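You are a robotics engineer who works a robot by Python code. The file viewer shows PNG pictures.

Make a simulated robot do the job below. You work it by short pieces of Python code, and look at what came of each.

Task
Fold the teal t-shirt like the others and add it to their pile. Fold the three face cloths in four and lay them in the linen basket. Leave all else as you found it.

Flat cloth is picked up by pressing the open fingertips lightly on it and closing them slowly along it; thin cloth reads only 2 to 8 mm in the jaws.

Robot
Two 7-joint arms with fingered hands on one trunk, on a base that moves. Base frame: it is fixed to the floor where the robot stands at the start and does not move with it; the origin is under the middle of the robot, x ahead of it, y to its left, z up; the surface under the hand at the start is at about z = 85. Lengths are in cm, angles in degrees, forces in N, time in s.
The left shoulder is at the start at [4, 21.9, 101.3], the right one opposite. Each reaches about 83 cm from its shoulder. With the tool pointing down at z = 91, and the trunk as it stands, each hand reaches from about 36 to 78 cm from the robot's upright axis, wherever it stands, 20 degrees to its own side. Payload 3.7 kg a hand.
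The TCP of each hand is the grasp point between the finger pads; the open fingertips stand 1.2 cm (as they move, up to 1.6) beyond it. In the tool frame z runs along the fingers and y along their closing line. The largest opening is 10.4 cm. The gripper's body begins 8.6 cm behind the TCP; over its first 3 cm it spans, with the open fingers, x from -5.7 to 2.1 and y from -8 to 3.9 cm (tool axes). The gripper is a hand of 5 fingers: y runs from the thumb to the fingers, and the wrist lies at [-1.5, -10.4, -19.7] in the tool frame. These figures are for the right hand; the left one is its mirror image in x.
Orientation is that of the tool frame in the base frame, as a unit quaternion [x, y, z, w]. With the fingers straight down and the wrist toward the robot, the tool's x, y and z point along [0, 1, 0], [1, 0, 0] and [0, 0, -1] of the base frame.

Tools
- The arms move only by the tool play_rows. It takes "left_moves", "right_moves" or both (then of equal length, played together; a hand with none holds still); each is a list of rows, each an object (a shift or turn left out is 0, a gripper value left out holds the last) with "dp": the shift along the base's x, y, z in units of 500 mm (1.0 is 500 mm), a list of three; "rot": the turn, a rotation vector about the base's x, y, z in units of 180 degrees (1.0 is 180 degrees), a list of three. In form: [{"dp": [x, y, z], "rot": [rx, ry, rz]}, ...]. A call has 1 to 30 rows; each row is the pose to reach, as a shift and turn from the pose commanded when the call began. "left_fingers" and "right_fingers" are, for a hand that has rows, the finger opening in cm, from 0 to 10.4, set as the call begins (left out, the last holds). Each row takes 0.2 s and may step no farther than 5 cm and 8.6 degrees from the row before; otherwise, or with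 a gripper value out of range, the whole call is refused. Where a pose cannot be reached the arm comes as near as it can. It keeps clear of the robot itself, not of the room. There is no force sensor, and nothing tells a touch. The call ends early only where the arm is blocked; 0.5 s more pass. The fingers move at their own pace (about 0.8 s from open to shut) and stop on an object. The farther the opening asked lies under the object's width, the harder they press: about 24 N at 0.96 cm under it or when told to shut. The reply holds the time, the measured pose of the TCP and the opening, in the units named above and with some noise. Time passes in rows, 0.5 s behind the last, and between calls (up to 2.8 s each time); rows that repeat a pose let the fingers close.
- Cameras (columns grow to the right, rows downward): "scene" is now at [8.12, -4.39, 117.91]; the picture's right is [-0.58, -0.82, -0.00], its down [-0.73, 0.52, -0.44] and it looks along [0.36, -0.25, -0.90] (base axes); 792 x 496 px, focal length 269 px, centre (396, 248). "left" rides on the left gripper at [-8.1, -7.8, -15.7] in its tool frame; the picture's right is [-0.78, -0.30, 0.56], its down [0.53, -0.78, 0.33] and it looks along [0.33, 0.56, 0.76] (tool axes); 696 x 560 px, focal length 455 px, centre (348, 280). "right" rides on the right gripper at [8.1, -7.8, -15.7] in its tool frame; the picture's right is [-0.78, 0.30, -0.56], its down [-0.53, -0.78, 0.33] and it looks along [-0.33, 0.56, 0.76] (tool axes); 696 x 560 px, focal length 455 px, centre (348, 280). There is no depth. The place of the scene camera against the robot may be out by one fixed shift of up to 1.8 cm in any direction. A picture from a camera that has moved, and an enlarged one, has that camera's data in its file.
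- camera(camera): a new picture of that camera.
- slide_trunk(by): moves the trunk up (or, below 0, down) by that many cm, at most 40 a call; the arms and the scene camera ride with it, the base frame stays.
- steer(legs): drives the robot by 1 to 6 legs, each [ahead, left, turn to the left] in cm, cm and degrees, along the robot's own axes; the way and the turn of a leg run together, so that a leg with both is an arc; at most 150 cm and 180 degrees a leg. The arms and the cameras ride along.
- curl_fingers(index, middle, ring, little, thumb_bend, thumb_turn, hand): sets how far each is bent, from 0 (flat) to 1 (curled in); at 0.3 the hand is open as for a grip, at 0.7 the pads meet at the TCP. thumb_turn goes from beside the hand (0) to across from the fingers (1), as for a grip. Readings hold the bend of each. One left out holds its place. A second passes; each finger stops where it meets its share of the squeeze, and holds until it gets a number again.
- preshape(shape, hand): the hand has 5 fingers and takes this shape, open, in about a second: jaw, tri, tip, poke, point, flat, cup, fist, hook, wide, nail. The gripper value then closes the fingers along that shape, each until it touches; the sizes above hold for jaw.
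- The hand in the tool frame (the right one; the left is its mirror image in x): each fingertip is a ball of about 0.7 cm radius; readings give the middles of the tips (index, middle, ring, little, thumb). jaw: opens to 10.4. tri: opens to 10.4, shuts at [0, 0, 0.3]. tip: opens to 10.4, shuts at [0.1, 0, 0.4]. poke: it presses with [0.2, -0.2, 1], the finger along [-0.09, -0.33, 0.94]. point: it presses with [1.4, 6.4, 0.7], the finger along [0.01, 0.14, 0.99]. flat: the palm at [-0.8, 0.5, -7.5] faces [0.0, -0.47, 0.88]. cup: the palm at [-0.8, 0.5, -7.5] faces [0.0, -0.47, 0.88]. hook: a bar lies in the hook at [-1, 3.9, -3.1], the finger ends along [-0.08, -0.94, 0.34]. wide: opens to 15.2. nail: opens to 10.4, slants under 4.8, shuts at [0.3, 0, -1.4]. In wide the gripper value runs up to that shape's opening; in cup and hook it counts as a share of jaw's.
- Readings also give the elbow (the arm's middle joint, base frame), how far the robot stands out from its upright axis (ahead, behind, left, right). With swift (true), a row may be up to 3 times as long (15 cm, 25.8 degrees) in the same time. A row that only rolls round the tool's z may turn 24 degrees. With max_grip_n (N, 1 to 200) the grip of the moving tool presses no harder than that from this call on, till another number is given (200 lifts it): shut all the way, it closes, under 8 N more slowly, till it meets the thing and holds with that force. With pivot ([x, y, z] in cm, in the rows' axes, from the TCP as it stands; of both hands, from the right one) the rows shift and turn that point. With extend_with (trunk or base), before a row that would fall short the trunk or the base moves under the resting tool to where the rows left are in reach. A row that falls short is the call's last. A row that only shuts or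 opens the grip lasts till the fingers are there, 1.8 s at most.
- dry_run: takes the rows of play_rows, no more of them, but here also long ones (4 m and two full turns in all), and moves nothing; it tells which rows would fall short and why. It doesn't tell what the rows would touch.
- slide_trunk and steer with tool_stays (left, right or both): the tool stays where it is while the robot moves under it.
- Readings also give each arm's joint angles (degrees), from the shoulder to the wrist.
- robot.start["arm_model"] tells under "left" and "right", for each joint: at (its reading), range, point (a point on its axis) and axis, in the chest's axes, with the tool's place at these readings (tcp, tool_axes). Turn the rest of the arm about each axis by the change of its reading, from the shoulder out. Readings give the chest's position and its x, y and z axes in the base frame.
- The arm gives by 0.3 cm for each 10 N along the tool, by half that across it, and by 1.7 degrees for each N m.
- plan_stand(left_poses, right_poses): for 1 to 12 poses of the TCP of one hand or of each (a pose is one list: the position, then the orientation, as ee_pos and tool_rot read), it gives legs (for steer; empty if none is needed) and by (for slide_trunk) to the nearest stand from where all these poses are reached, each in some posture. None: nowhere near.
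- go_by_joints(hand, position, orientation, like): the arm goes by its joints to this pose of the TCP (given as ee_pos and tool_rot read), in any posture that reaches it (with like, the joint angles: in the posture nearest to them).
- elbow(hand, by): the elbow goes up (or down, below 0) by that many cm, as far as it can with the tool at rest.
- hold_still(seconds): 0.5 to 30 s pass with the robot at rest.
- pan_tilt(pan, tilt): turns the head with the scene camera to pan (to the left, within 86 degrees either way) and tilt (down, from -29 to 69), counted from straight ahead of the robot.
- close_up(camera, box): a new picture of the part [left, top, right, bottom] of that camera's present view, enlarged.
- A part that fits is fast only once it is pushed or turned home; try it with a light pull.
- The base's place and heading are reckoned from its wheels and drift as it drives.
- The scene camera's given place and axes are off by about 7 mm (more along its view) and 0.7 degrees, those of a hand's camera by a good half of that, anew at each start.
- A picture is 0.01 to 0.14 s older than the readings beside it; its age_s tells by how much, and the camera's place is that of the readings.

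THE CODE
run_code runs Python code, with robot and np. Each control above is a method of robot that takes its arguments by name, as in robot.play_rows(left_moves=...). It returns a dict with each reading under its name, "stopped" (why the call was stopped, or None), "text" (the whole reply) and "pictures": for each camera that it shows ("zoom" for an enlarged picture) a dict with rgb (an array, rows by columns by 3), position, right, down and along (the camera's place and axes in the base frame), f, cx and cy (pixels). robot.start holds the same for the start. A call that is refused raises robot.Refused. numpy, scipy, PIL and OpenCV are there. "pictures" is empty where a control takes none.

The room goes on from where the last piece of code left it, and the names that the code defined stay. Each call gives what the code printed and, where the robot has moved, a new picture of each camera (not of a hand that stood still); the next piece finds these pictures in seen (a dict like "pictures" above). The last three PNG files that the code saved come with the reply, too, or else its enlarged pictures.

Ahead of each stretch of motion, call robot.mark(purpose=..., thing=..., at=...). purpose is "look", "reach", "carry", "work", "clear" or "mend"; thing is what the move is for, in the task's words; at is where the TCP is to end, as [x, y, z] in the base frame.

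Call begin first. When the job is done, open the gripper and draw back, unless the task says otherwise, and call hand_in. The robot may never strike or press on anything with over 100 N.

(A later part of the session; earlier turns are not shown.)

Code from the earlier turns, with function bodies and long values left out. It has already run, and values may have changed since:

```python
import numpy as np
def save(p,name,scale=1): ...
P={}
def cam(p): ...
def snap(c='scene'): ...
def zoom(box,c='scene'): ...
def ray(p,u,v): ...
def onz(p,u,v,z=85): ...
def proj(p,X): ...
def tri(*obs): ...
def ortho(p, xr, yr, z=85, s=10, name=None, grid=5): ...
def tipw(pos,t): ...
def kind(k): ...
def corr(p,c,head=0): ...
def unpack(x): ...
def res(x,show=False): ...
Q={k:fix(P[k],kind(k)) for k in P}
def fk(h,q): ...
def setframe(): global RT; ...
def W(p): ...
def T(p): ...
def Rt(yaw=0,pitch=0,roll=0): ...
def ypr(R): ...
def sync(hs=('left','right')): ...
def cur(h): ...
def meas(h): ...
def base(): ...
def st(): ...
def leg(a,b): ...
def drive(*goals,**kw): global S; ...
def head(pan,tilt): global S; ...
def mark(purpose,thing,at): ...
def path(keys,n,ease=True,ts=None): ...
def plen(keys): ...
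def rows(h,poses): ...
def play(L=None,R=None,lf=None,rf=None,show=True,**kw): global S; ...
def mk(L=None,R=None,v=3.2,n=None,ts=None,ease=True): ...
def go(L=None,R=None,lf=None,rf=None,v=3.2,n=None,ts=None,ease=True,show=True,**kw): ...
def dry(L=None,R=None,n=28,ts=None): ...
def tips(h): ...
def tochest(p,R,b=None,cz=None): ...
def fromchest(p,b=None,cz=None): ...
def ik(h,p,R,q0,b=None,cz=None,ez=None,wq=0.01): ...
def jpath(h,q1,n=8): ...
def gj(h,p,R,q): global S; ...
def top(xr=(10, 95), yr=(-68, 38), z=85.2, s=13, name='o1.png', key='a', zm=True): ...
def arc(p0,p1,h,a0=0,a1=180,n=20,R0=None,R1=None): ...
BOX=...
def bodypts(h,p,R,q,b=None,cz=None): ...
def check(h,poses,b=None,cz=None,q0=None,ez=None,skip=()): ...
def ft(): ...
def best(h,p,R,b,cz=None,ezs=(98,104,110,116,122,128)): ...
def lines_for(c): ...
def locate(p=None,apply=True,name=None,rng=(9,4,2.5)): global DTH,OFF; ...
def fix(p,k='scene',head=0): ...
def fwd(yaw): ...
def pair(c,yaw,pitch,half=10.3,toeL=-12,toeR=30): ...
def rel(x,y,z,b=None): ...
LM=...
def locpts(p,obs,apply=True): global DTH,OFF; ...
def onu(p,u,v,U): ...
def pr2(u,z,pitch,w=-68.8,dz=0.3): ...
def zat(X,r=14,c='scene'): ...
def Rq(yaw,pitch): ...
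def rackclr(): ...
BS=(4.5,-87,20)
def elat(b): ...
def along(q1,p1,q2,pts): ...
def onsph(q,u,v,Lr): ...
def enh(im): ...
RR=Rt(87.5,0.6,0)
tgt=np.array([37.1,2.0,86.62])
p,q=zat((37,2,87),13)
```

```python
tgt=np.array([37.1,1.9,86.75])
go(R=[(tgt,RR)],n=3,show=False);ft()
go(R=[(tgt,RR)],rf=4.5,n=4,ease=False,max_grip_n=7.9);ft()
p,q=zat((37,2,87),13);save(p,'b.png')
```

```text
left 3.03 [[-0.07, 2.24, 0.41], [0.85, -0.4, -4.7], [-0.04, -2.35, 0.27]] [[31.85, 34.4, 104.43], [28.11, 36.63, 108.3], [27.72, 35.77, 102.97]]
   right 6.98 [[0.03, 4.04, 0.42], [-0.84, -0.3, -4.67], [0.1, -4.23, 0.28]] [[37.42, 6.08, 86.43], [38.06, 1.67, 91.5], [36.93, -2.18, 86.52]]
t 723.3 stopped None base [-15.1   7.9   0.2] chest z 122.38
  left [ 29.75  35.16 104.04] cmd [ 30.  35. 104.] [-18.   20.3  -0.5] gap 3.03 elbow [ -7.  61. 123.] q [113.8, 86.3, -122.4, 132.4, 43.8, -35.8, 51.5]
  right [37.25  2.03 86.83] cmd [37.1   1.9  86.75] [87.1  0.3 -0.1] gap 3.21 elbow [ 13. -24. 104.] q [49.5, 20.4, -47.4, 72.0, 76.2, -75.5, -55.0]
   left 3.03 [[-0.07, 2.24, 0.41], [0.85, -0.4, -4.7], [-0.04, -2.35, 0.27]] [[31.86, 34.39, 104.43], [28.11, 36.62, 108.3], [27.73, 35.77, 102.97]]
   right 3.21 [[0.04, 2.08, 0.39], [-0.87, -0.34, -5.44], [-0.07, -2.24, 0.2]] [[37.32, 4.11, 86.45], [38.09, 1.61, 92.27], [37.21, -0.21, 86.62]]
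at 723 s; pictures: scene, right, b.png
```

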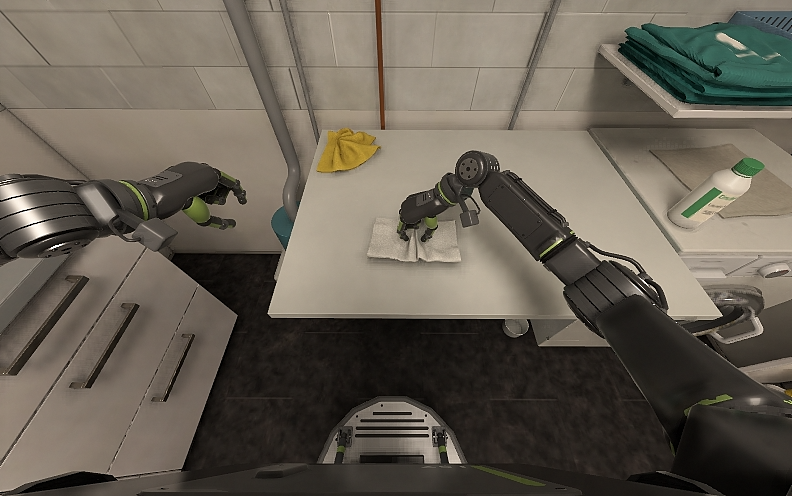

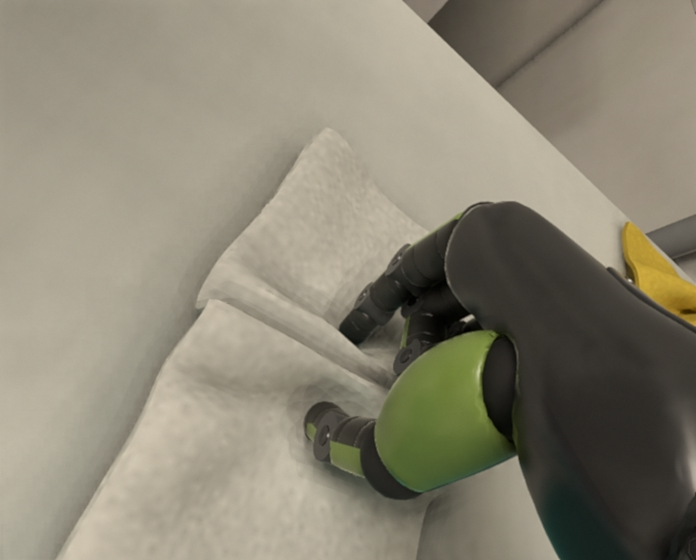

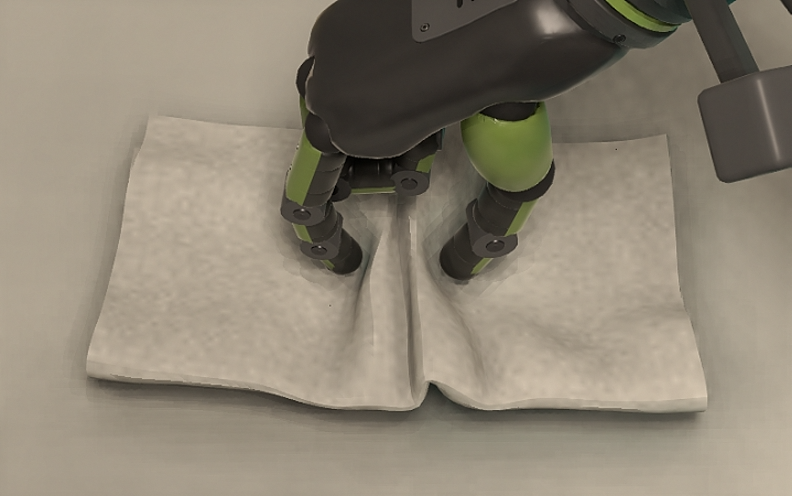

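```python
go(R=[(tgt,RR)],rf=9.0,n=4,ease=False,max_grip_n=12,show=False);ft()
go(R=[(tgt+[-.5,0,1.5],RR)],n=2,show=False)
t2=np.array([35.8,1.75,86.72])
go(R=[(t2+[0,0,1.6],RR)],rf=3.9,n=3);ft()
q=top((25,50),(-16,20),z=85.8,s=22)
```

```text
left 3.03 [[-0.07, 2.24, 0.41], [0.85, -0.4, -4.7], [-0.04, -2.35, 0.27]] [[31.87, 34.4, 104.43], [28.13, 36.63, 108.3], [27.74, 35.78, 102.97]]
   right 8.8 [[0.05, 4.19, 0.59], [-0.9, -0.35, -5.32], [0.02, -4.28, 0.49]] [[37.34, 6.16, 86.34], [38.04, 1.54, 92.23], [36.94, -2.3, 86.39]]
t 727.2 stopped None base [-15.1   7.9   0.2] chest z 122.38
  left [ 29.77  35.17 104.03] cmd [ 30.  35. 104.] [-18.   20.3  -0.5] gap 3.03 elbow [ -7.  61. 123.] q [113.8, 86.3, -122.4, 132.4, 43.8, -35.8, 51.5]
  right [35.96  1.88 88.34] cmd [35.8   1.75 88.32] [87.1  0.3 -0.1] gap 4.38 elbow [ 13. -25. 104.] q [48.9, 22.5, -46.9, 77.8, 76.2, -77.0, -51.3]
   left 3.03 [[-0.07, 2.24, 0.41], [0.85, -0.4, -4.7], [-0.04, -2.35, 0.27]] [[31.88, 34.4, 104.42], [28.14, 36.63, 108.29], [27.75, 35.78, 102.96]]
   right 4.38 [[0.02, 2.74, 0.42], [-0.93, -0.28, -4.78], [0.0, -3.09, 0.31]] [[36.08, 4.62, 87.94], [36.86, 1.53, 93.12], [35.81, -1.2, 88.01]]
at 727 s; pictures: scene, right, o1.png
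```

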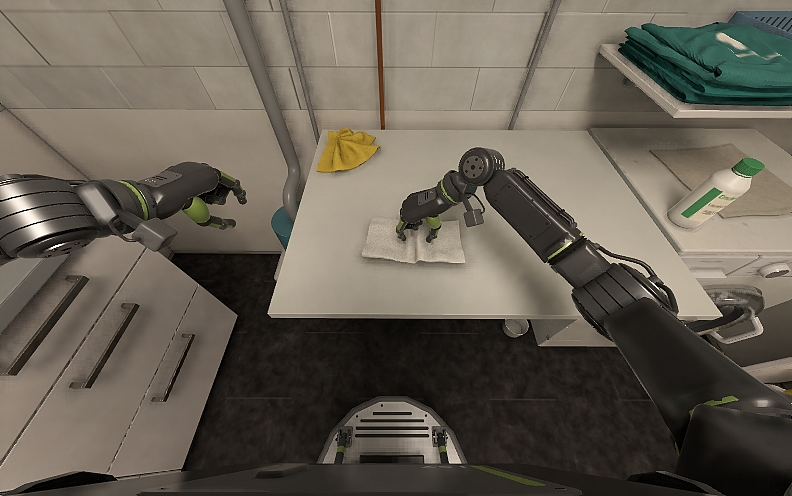

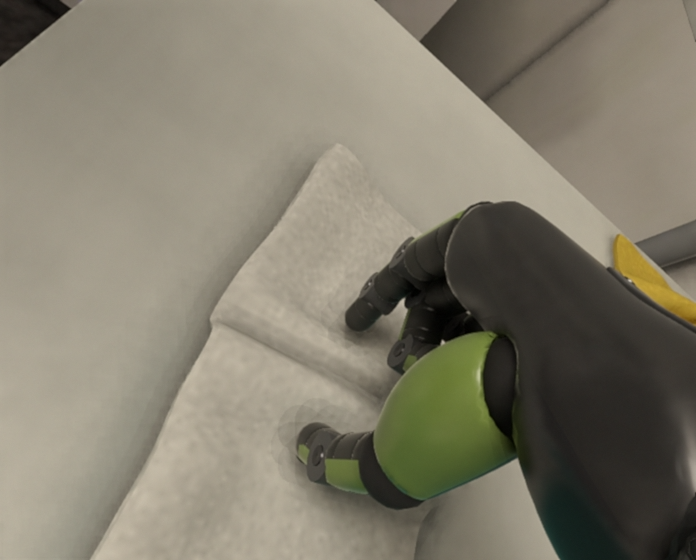

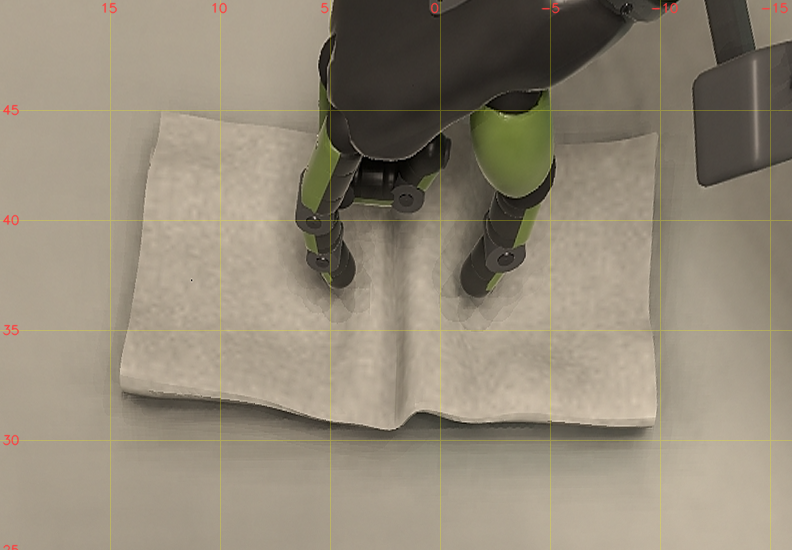

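```python
t2=np.array([35.6,1.85,86.8])
go(R=[(t2,RR)],n=3,show=False);ft()
go(R=[(t2+[0,0,.22],RR)],rf=8.2,n=5,ease=False,max_grip_n=14,show=False);ft()
go(R=[(t2+[0,0,1.4],RR)],n=2,show=False)
go(R=[(t2+[0,0,1.5],RR)],rf=3.5,n=3);ft()
q=top((25,50),(-16,20),z=85.8,s=22)
```

```text
left 3.03 [[-0.07, 2.24, 0.41], [0.85, -0.4, -4.7], [-0.04, -2.35, 0.27]] [[31.87, 34.4, 104.42], [28.13, 36.63, 108.29], [27.74, 35.78, 102.96]]
   right 3.77 [[-0.03, 2.53, 0.42], [-0.93, -0.35, -4.63], [0.02, -2.65, 0.25]] [[35.95, 4.48, 86.61], [36.7, 1.53, 91.64], [35.65, -0.69, 86.74]]
   left 3.03 [[-0.07, 2.24, 0.41], [0.85, -0.4, -4.7], [-0.04, -2.35, 0.27]] [[31.88, 34.4, 104.42], [28.14, 36.63, 108.29], [27.75, 35.78, 102.96]]
   right 6.75 [[0.02, 3.79, 0.36], [-0.89, -0.4, -5.23], [-0.04, -4.27, 0.26]] [[35.76, 5.74, 86.75], [36.45, 1.48, 92.32], [35.43, -2.31, 86.8]]
t 732.8 stopped None base [-15.1   7.9   0.2] chest z 122.38
  left [ 29.76  35.16 104.03] cmd [ 30.  35. 104.] [-18.   20.3  -0.5] gap 3.03 elbow [ -7.  61. 123.] q [113.8, 86.3, -122.4, 132.4, 43.8, -35.8, 51.5]
  right [35.67  1.94 88.5 ] cmd [35.6   1.85 88.3 ] [87.2  0.3 -0.1] gap 3.51 elbow [ 13. -25. 104.] q [48.5, 22.6, -46.9, 78.7, 75.9, -77.0, -50.7]
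   left 3.03 [[-0.07, 2.24, 0.41], [0.85, -0.4, -4.7], [-0.04, -2.35, 0.27]] [[31.87, 34.39, 104.42], [28.12, 36.62, 108.29], [27.74, 35.77, 102.96]]
   right 3.51 [[0.06, 2.46, 0.38], [-0.92, -0.42, -4.75], [0.02, -2.57, 0.31]] [[35.73, 4.4, 88.13], [36.55, 1.45, 93.25], [35.52, -0.62, 88.17]]
at 733 s; pictures: scene, right, o1.png
```

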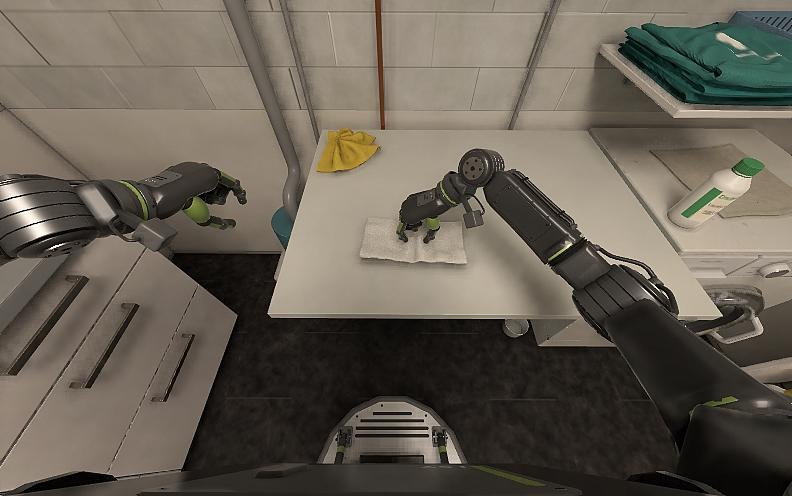

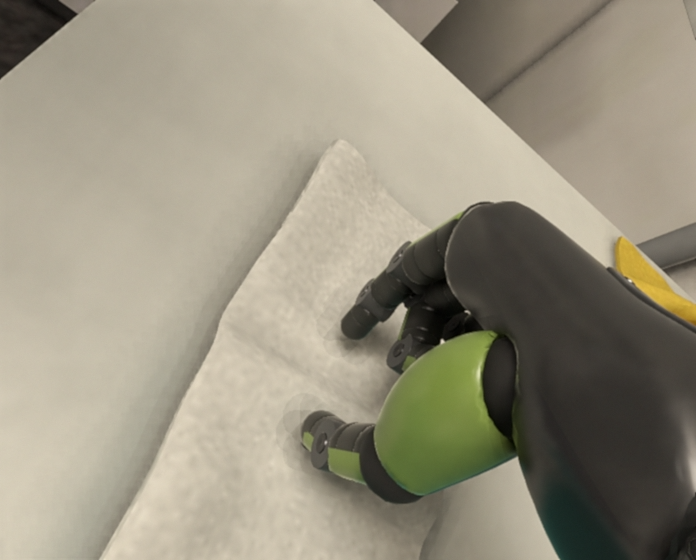

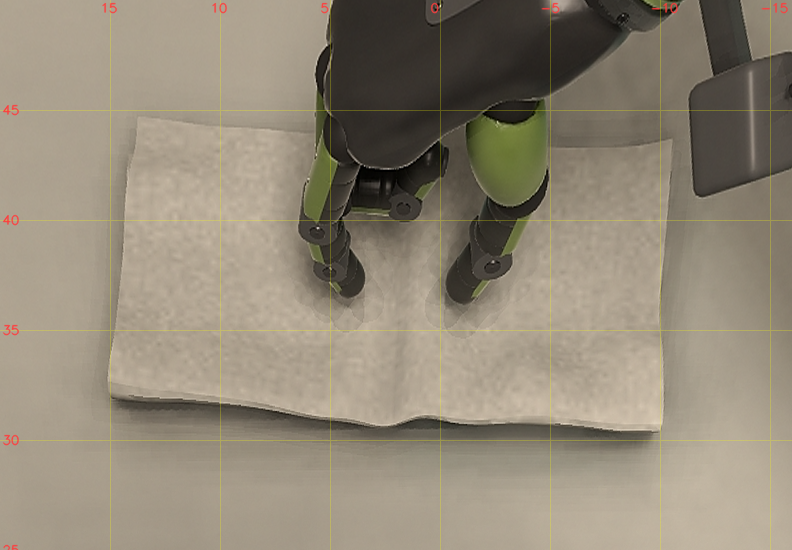

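```python
t2=np.array([35.6,2.05,86.68])
go(R=[(t2,RR)],n=3,show=False);ft()
go(R=[(t2,RR)],rf=0.8,n=5,ease=False,max_grip_n=7.9);ft()
p,q=zat((37,2,87),13);save(p,'b.png')
```

```text
left 3.03 [[-0.07, 2.24, 0.41], [0.85, -0.4, -4.7], [-0.04, -2.35, 0.27]] [[31.86, 34.39, 104.43], [28.11, 36.62, 108.3], [27.73, 35.77, 102.97]]
   right 3.53 [[0.03, 2.43, 0.39], [-0.92, -0.42, -4.75], [0.02, -2.57, 0.31]] [[35.53, 4.48, 86.46], [36.33, 1.55, 91.59], [35.3, -0.52, 86.51]]
t 735.5 stopped None base [-15.1   7.9   0.2] chest z 122.38
  left [ 29.76  35.16 104.04] cmd [ 30.  35. 104.] [-18.   20.3  -0.5] gap 3.03 elbow [ -7.  61. 123.] q [113.8, 86.2, -122.4, 132.4, 43.8, -35.8, 51.5]
  right [35.43  2.07 86.84] cmd [35.6   2.05 86.68] [87.1  0.3 -0.1] gap 1.1 elbow [ 12. -25. 103.] q [47.3, 22.1, -47.3, 77.3, 75.3, -75.5, -52.2]
   left 3.03 [[-0.07, 2.24, 0.41], [0.85, -0.4, -4.7], [-0.04, -2.35, 0.27]] [[31.87, 34.39, 104.43], [28.12, 36.62, 108.3], [27.74, 35.77, 102.97]]
   right 1.1 [[0.11, 0.92, 0.3], [-0.91, -0.4, -5.56], [0.09, -1.05, 0.23]] [[35.37, 2.99, 86.55], [36.31, 1.59, 92.4], [35.29, 1.02, 86.6]]
at 736 s; pictures: scene, right, b.png
```

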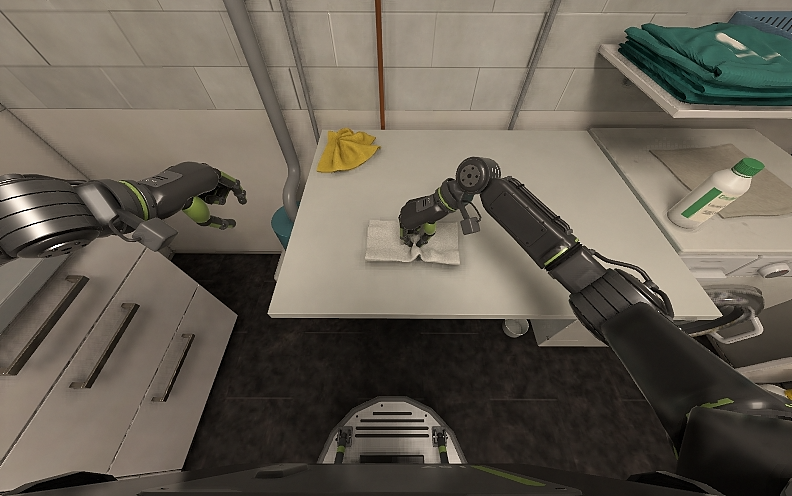

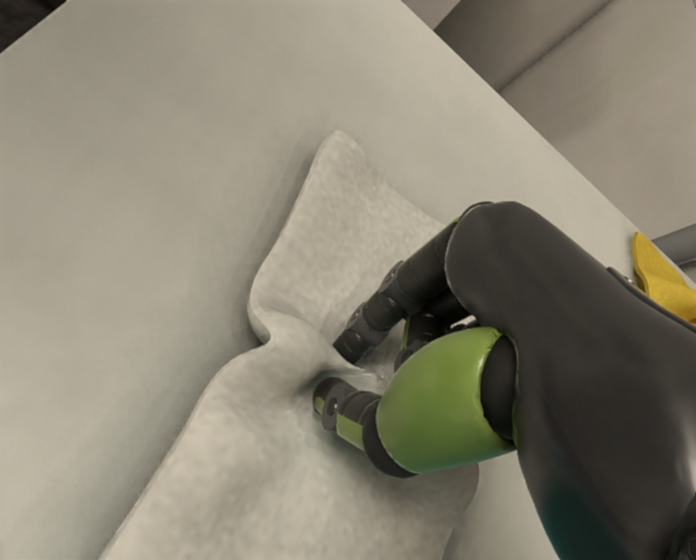

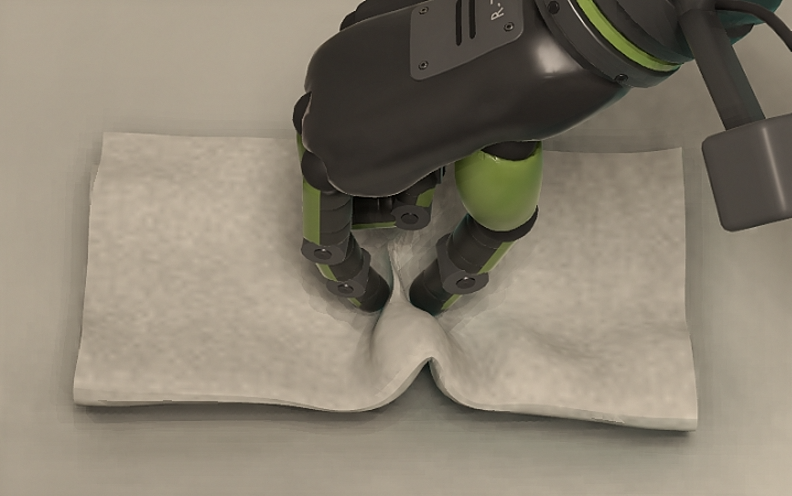

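```python
go(R=[(t2+[0,0,1.2],RR)],rf=1.6,n=2,ease=False,max_grip_n=9,show=False)
go(R=[((36.9,2.1,88.3),RR)],rf=6.2,n=3);ft()
p,q=zat((37,2,87),13);save(p,'b.png')
q=top((25,50),(-16,20),z=85.8,s=22)
```

```text
t 737.4 stopped None base [-15.1   7.9   0.2] chest z 122.38
  left [ 29.77  35.17 104.03] cmd [ 30.  35. 104.] [-18.   20.3  -0.5] gap 3.03 elbow [ -7.  61. 123.] q [113.8, 86.3, -122.4, 132.4, 43.8, -35.8, 51.5]
  right [36.99  2.28 88.42] cmd [36.9  2.1 88.3] [87.2  0.3 -0. ] gap 6.19 elbow [ 13. -24. 104.] q [50.1, 20.7, -46.8, 74.3, 76.1, -77.1, -52.8]
   left 3.03 [[-0.07, 2.24, 0.41], [0.85, -0.4, -4.7], [-0.04, -2.35, 0.27]] [[31.88, 34.4, 104.42], [28.14, 36.63, 108.29], [27.75, 35.78, 102.96]]
   right 6.19 [[-0.04, 3.85, 0.42], [-0.88, -0.34, -4.71], [0.05, -3.92, 0.3]] [[37.21, 6.12, 88.02], [37.85, 1.87, 93.13], [36.75, -1.64, 88.1]]
at 737 s; pictures: scene, right, b.png, o1.png
```

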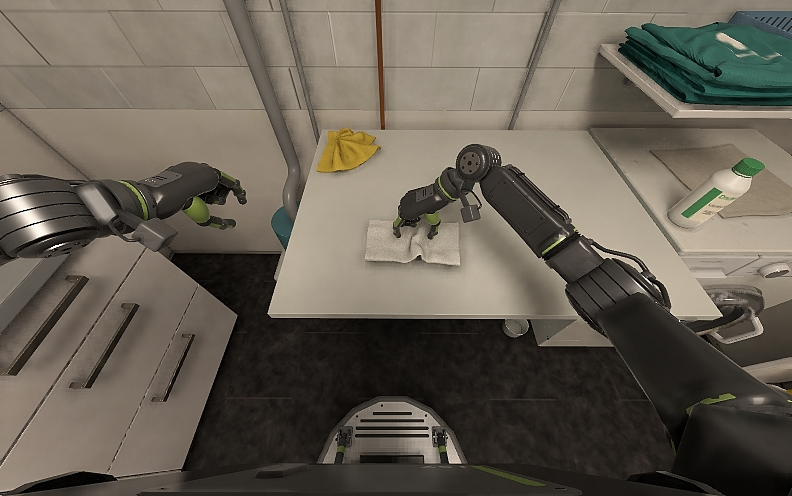

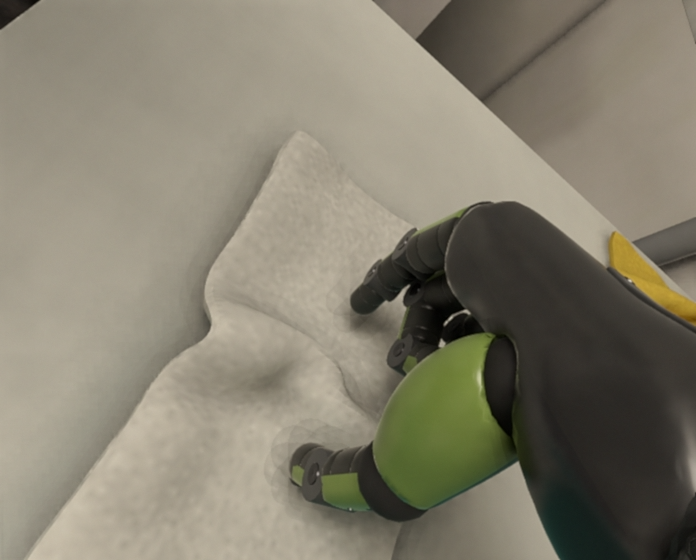

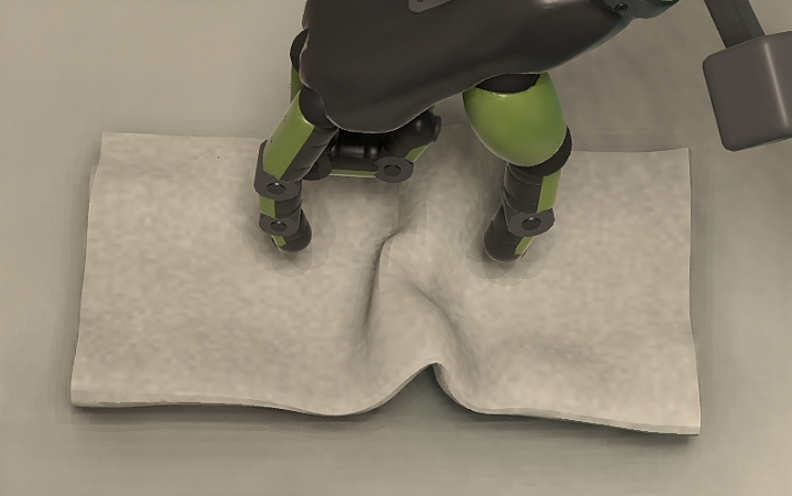

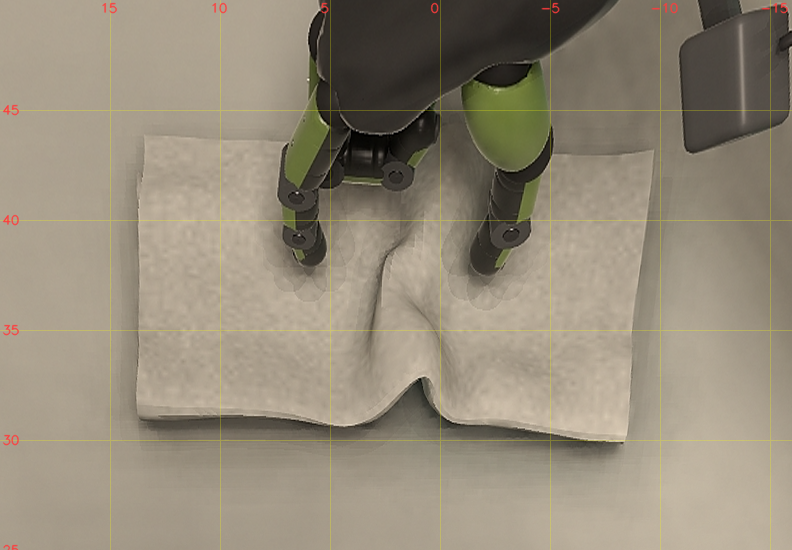

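```python
tgt=np.array([36.8,2.2,86.68])
mark('work','white face cloth',tgt)
go(R=[(tgt+[0,0,1.2],RR),(tgt,RR)],rf=5.5,n=4,show=False);ft()
go(R=[(tgt,RR)],rf=0,n=7,ease=False,max_grip_n=7.9);ft()
p,q=zat((37,2,87),13);save(p,'b.png')
```

```text
left 3.03 [[-0.07, 2.24, 0.41], [0.85, -0.4, -4.7], [-0.04, -2.35, 0.27]] [[31.87, 34.4, 104.43], [28.13, 36.63, 108.3], [27.74, 35.78, 102.97]]
   right 5.47 [[0.02, 3.45, 0.39], [-0.88, -0.34, -4.71], [-0.09, -3.52, 0.36]] [[37.0, 5.75, 86.46], [37.7, 1.9, 91.54], [36.77, -1.21, 86.45]]
t 740.4 stopped None base [-15.1   7.9   0.2] chest z 122.38
  left [ 29.75  35.17 104.04] cmd [ 30.  35. 104.] [-18.   20.3  -0.5] gap 3.03 elbow [ -7.  61. 123.] q [113.8, 86.2, -122.4, 132.4, 43.8, -35.9, 51.6]
  right [36.82  2.34 86.86] cmd [36.8   2.2  86.68] [87.2  0.3 -0.1] gap 1.88 elbow [ 13. -24. 103.] q [48.9, 20.4, -47.1, 73.1, 75.6, -75.7, -54.2]
   left 3.03 [[-0.07, 2.24, 0.41], [0.85, -0.4, -4.7], [-0.04, -2.35, 0.27]] [[31.86, 34.4, 104.43], [28.12, 36.63, 108.3], [27.73, 35.78, 102.97]]
   right 1.88 [[0.14, 1.03, 0.4], [-0.88, -0.34, -4.71], [-0.11, -2.89, 0.32]] [[36.73, 3.38, 86.47], [37.67, 1.93, 91.57], [36.79, -0.55, 86.52]]
at 740 s; pictures: scene, right, b.png
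```

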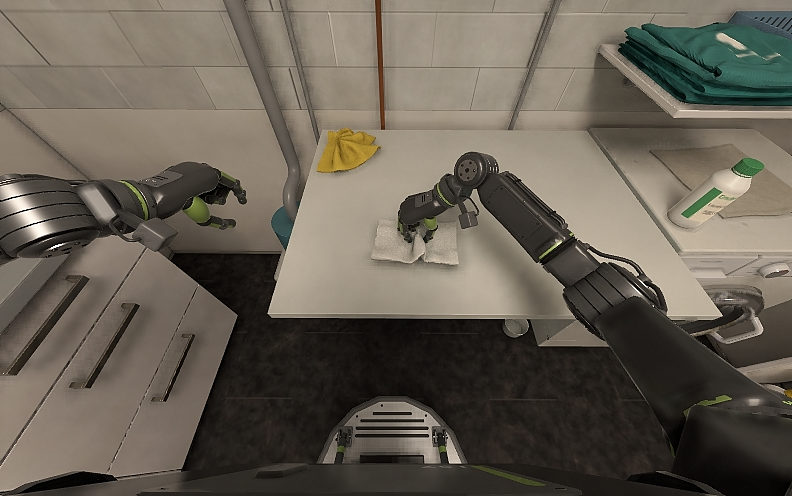

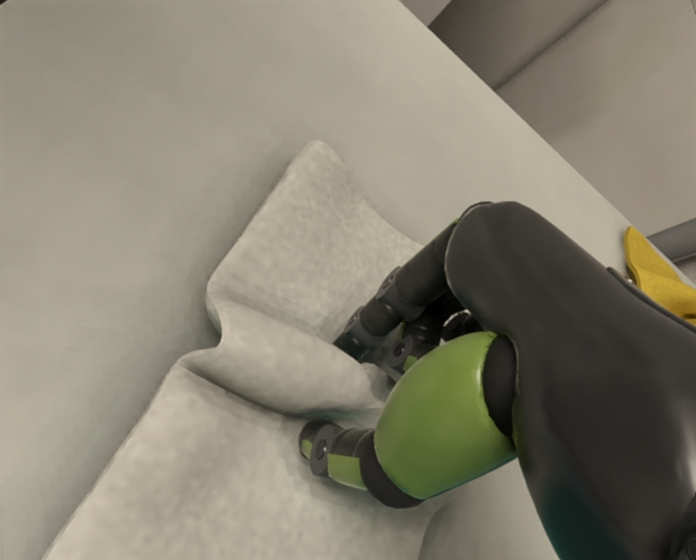

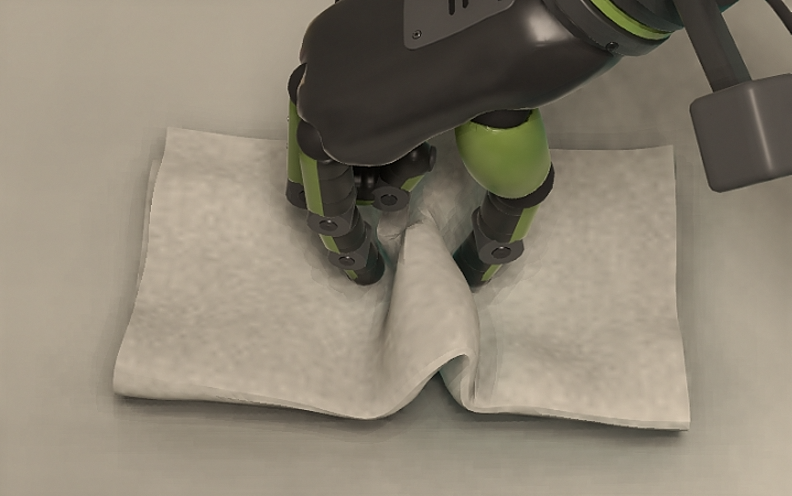

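```python
go(R=[(tgt+[0,0,0.4],RR)],rf=0,n=3,ease=False,max_grip_n=10.5);ft()
p,q=zat((37,2,87),13);save(p,'b.png')
```

```text
t 741.5 stopped None base [-15.1   7.9   0.2] chest z 122.27
  left [ 29.75  35.15 104.05] cmd [ 30.  35. 104.] [-18.   20.3  -0.5] gap 3.03 elbow [ -7.  61. 123.] q [114.1, 86.3, -122.2, 132.5, 44.4, -36.0, 51.2]
  right [37.07  2.32 87.22] cmd [36.8   2.2  87.08] [87.1  0.3 -0.1] gap 0.32 elbow [ 13. -24. 104.] q [50.1, 21.0, -48.7, 73.4, 76.8, -75.1, -53.5]
   left 3.03 [[-0.07, 2.24, 0.41], [0.85, -0.4, -4.7], [-0.04, -2.35, 0.27]] [[31.86, 34.38, 104.44], [28.12, 36.61, 108.31], [27.73, 35.76, 102.98]]
   right 0.32 [[0.21, -0.01, 0.35], [-0.93, -0.23, -5.24], [0.03, -2.35, 0.29]] [[36.86, 2.33, 86.87], [37.98, 2.02, 92.46], [36.92, -0.02, 86.92]]
at 742 s; pictures: scene, right, b.png
```

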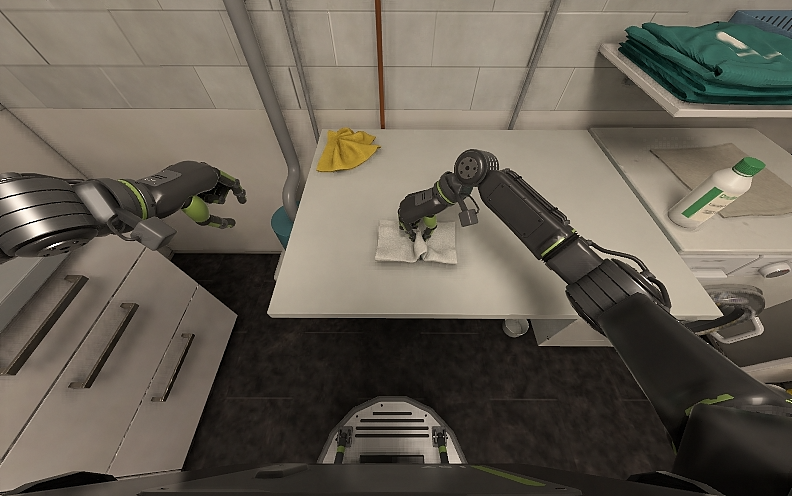

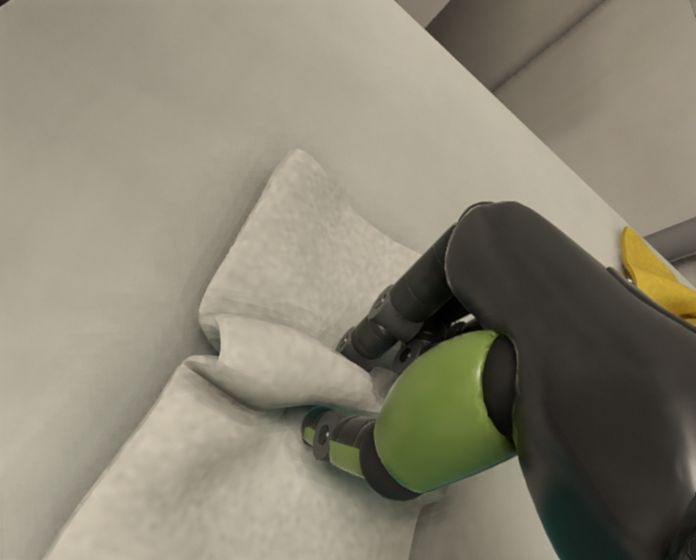

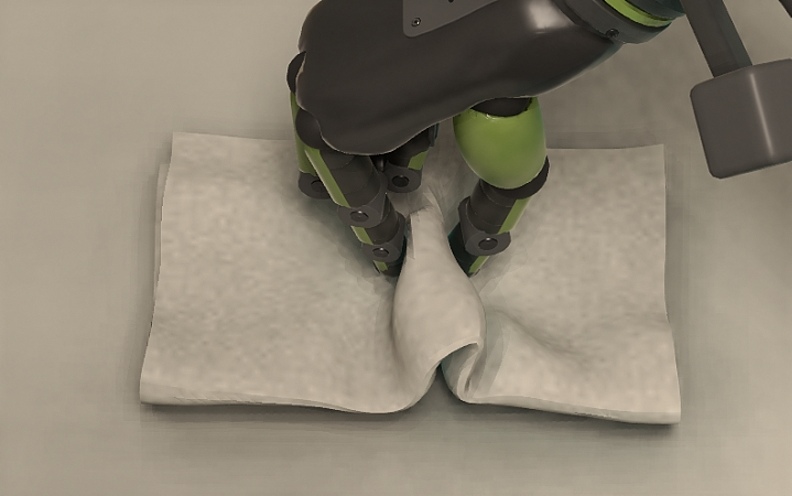

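```python
mark('work','white face cloth',(36.8,-1,103))
go(R=[((36.8,2.2,95),RR),((36.8,-1,103),Rt(72,3,0))],n=11,max_grip_n=9.5);ft()
p,q=zat((36,-1,99),13);save(p,'b.png')
```

```text
t 744.3 stopped None base [-15.1   7.9   0.2] chest z 122.27
  left [ 29.77  35.16 104.03] cmd [ 30.  35. 104.] [-18.   20.3  -0.5] gap 3.03 elbow [ -7.  61. 123.] q [114.1, 86.4, -122.2, 132.4, 44.4, -36.0, 51.1]
  right [ 36.75  -0.78 103.07] cmd [ 36.8  -1.  103. ] [71.8  2.7 -0.1] gap 0.17 elbow [ 14. -28. 109.] q [58.6, 28.8, -40.5, 91.4, 77.6, -84.1, -25.6]
   left 3.03 [[-0.07, 2.24, 0.41], [0.85, -0.4, -4.7], [-0.04, -2.35, 0.27]] [[31.88, 34.39, 104.42], [28.13, 36.62, 108.29], [27.75, 35.77, 102.96]]
   right 0.17 [[0.21, -0.01, 0.35], [-0.92, -0.09, -5.93], [-0.19, -2.31, 0.27]] [[36.55, -0.71, 102.72], [37.5, -1.41, 108.99], [36.21, -3.02, 102.69]]
at 745 s; pictures: scene, right, b.png
```

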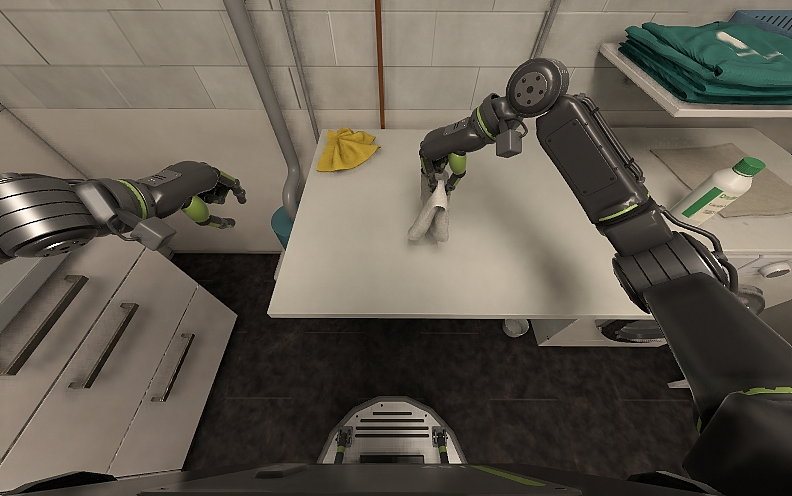

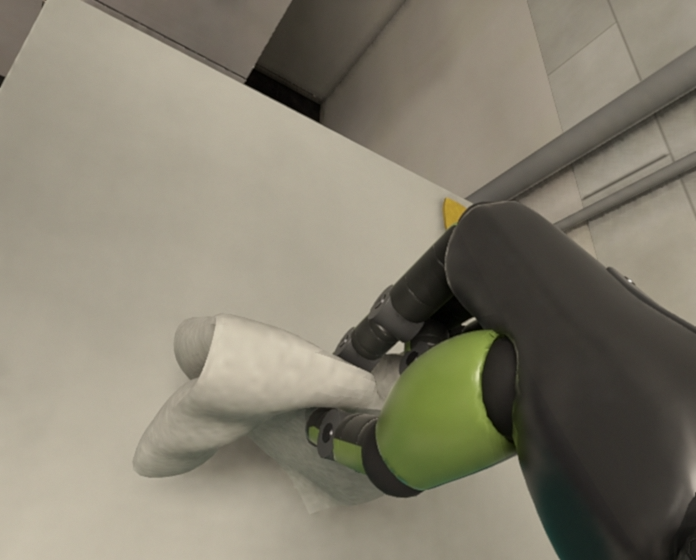

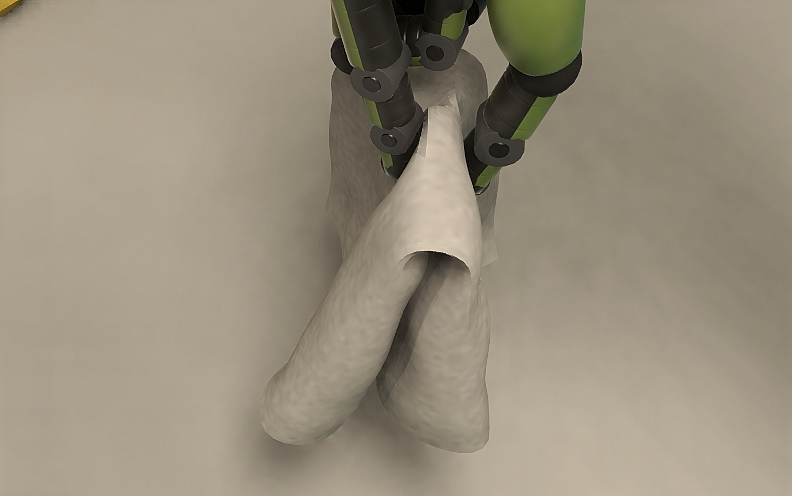

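```python
RP=[((37,-12,111),Rt(30,12,0)),((37,-26,120),Rt(-14,23,0))]
check('right',RP)
mark('carry','white face cloth',(37,-26,120))
go(R=RP,n=19);ft()
p,q=zat((38,-26,115),14);save(p,'b.png');P['m1']=p;Q['m1']=q;print(elat((-11,-68.5,11)),elat(BS))
```

```text
right [ 37 -12 111] [30. 12.  0.] q [51, 43, -24, 112, 61, -84, 12] err 0.0 lim 31 el [9, -35, 109] (np.float64(19.8), 'elbow', 'table')
right [ 37 -26 120] [-14.  23.   0.] q [55, 51, -17, 119, 36, -100, 39] err 0.0 lim 15 el [7, -38, 112] (np.float64(23.5), 'elbow', 'table')
t 750.6 stopped None base [-15.1   7.9   0.2] chest z 122.31
  left [ 29.77  35.09 104.04] cmd [ 30.  35. 104.] [-18.   20.3  -0.3] gap 3.03 elbow [ -7.  61. 123.] q [114.0, 86.3, -122.3, 132.3, 44.4, -35.9, 51.1]
  right [ 37.03 -25.86 120.03] cmd [ 37. -26. 120.] [-13.9  23.   -0.2] gap 0.54 elbow [  6. -40. 114.] q [58.9, 55.2, -23.3, 119.9, 38.8, -97.5, 43.9]
   left 3.03 [[-0.07, 2.24, 0.41], [0.85, -0.4, -4.7], [-0.04, -2.35, 0.27]] [[31.88, 34.33, 104.43], [28.13, 36.55, 108.3], [27.75, 35.71, 102.97]]
   right 0.54 [[0.42, -0.14, 0.28], [-0.92, -0.09, -5.93], [-0.79, -1.95, 0.21]] [[37.12, -25.45, 119.72], [34.49, -26.16, 125.46], [35.18, -26.22, 119.08]]
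[  19.  -111.3  114.1] [  40.9 -124.6  114.1]
at 751 s; pictures: scene, right, b.png
```

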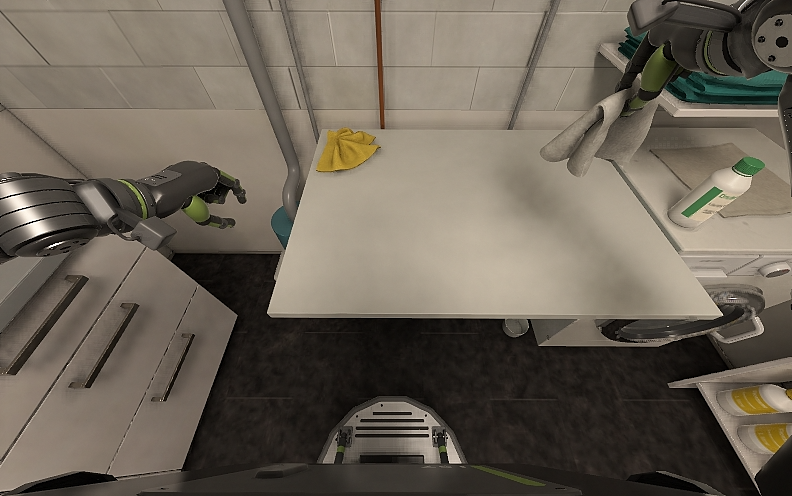

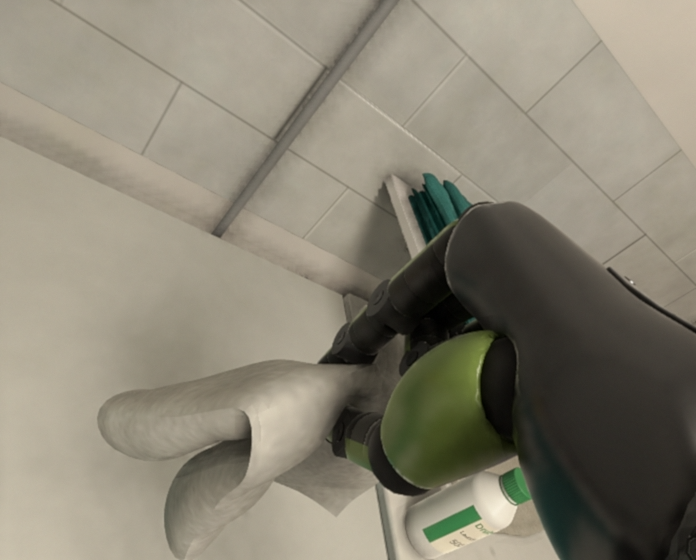

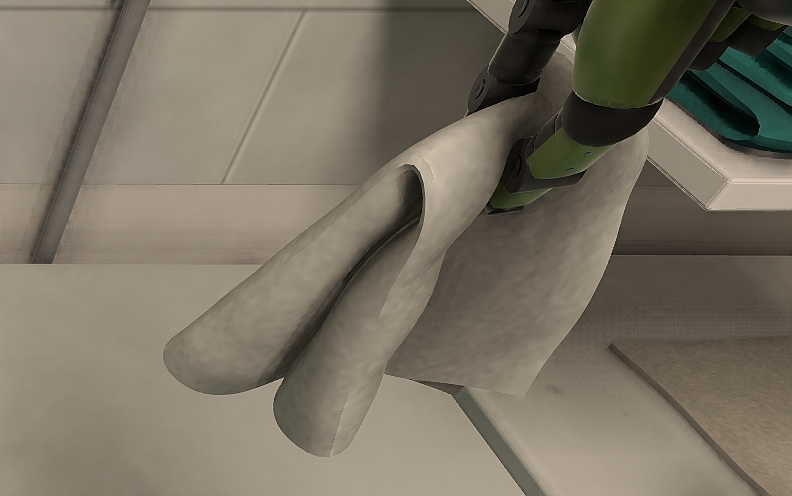

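```python
go(R=[cur('right')],n=2,ease=False,max_grip_n=5,show=False);ft()
S=robot.elbow(hand='right',by=-7);sync(('right',));st();ft();print(elat((-11,-68.5,11)),elat(BS))
p,q=zat((38,-26,115),14);save(p,'b.png')
pr=snap('right');save(pr,'a.png')
```

```text
left 3.03 [[-0.07, 2.24, 0.41], [0.85, -0.4, -4.7], [-0.04, -2.35, 0.27]] [[31.88, 34.33, 104.43], [28.13, 36.55, 108.3], [27.75, 35.71, 102.97]]
   right 0.11 [[0.26, -0.07, 0.21], [-0.92, -0.09, -5.93], [-0.79, -2.11, 0.25]] [[37.16, -25.57, 119.79], [34.54, -26.12, 125.44], [35.1, -26.14, 118.96]]
t 753.2 stopped None base [-15.1   7.9   0.2] chest z 122.36
  left [ 29.77  35.12 104.03] cmd [ 30.  35. 104.] [-18.   20.3  -0.3] gap 3.03 elbow [ -7.  61. 123.] q [114.0, 86.3, -122.3, 132.3, 44.3, -35.8, 51.2]
  right [ 37.13 -25.87 120.15] cmd [ 37.13 -25.87 120.15] [-13.9  23.   -0.2] gap 0.06 elbow [ 11. -32. 108.] q [52.0, 35.4, -4.7, 119.9, 23.3, -108.9, 24.7]
   left 3.03 [[-0.07, 2.24, 0.41], [0.85, -0.4, -4.7], [-0.04, -2.35, 0.27]] [[31.88, 34.36, 104.42], [28.13, 36.58, 108.29], [27.75, 35.74, 102.96]]
   right 0.06 [[0.3, -0.21, 0.19], [-0.92, -0.15, -5.62], [-0.84, -2.18, 0.38]] [[37.09, -25.55, 119.89], [34.65, -26.18, 125.27], [35.13, -26.24, 118.95]]
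[  21.9 -103.3  108. ] [  42.4 -116.2  108. ]
at 754 s; pictures: scene, right, b.png, a.png
```

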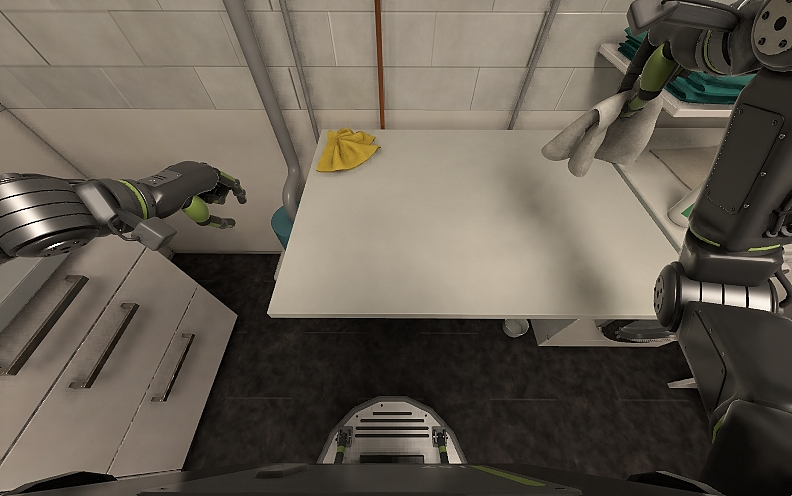

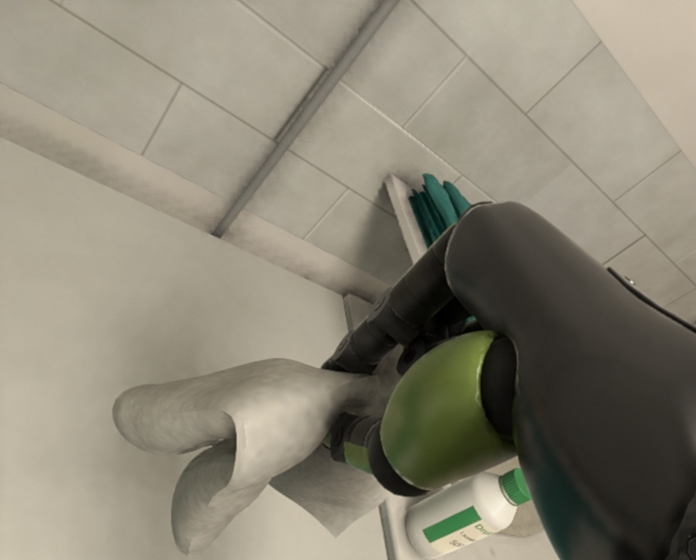

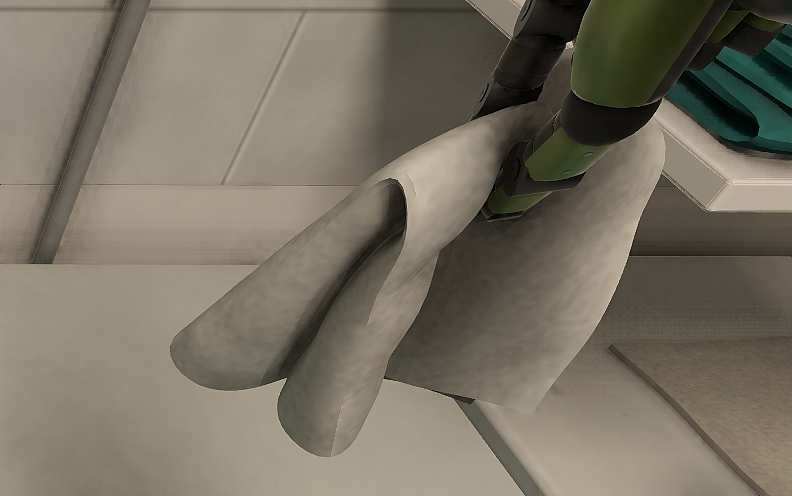

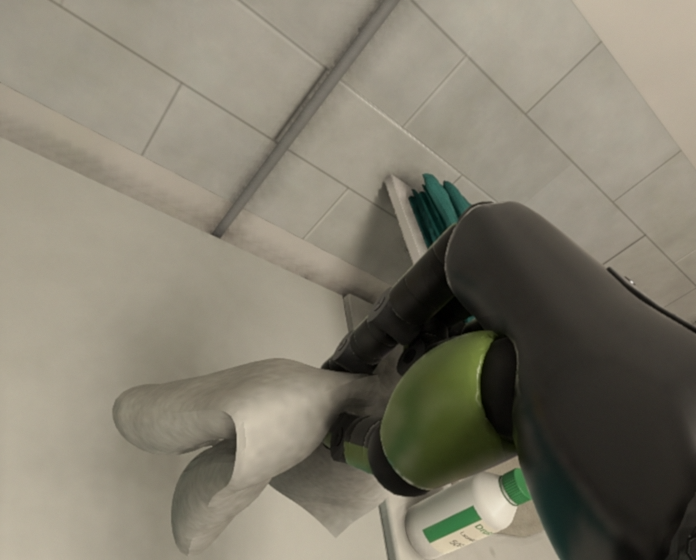

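```python
st(); ft(); print(base())
import inspect
print(BOX); print(LM)
```

```text
t 753.2 stopped None base [-15.1   7.9   0.2] chest z 122.36
  left [ 29.77  35.12 104.03] cmd [ 30.  35. 104.] [-18.   20.3  -0.3] gap 3.03 elbow [ -7.  61. 123.] q [114.0, 86.3, -122.3, 132.3, 44.3, -35.8, 51.2]
  right [ 37.13 -25.87 120.15] cmd [ 37.13 -25.87 120.15] [-13.9  23.   -0.2] gap 0.06 elbow [ 11. -32. 108.] q [52.0, 35.4, -4.7, 119.9, 23.3, -108.9, 24.7]
   left 3.03 [[-0.07, 2.24, 0.41], [0.85, -0.4, -4.7], [-0.04, -2.35, 0.27]] [[31.88, 34.36, 104.42], [28.13, 36.58, 108.29], [27.75, 35.74, 102.96]]
   right 0.06 [[0.3, -0.21, 0.19], [-0.92, -0.15, -5.62], [-0.84, -2.18, 0.38]] [[37.09, -25.55, 119.89], [34.65, -26.18, 125.27], [35.13, -26.24, 118.95]]
[-15.0768305    7.87733488   0.17381681]
{'shelf': ([54, -84.2, 108], [92, -53.3, 109.7]), 'pile': ([54.5, -83, 109.6], [90, -53.5, 117]), 'bshelf': ([70, -138, 108], [92, -85, 110]), 'wall': ([92, -200, 0], [100, 100, 250]), 'bottle': ([41, -76, 85], [51.5, -66, 102]), 'rack': ([-76, -155, 0], [20, -120.5, 165]), 'table': ([18.3, -61.6, 82], [87.5, 33.4, 85]), 'washer': ([34, -125, 0], [90, -63.5, 85]), 'pipe1': ([87, -36.5, 80], [92, -32.5, 200]), 'pipe2': ([86, 9, 80], [92, 13, 200]), 'bfront': ([72.3, -137.3, 110], [73, -85.8, 117.1]), 'bleft': ([71.3, -86.4, 110], [91.4, -85.8, 117.1]), 'bright': ([71.3, -137.4, 110], [91.4, -136.8, 117.1]), 'bback': ([91.2, -137.3, 110], [91.9, -85.8, 117.1]), 'towel': ([25, -160, 80], [80, -149, 138])}
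{'sfl': (54.1, -53.35, 108.05), 'sfr': (54.05, -84.15, 108.05), 'sflt': (54.2, -53.4, 109.6), 'sbl': (92.1, -53.5, 109.6), 'bfr': (71.4, -137.1, 117.05), 'bbr': (90.9, -137.1, 117.05), 'bfl': (71.9, -86.1, 117), 'bbl': (91.2, -85.9, 117.05), 'wfl': (35.3, -63.9, 84.8), 'tnr': (18.25, -61.75, 85), 'tfr': (87.45, -61.75, 85), 'tnl': (18.25, 33.3, 85), 'tfl': (87.45, 33.3, 85)}
at 754 s; pictures: none, as the robot has not moved
```

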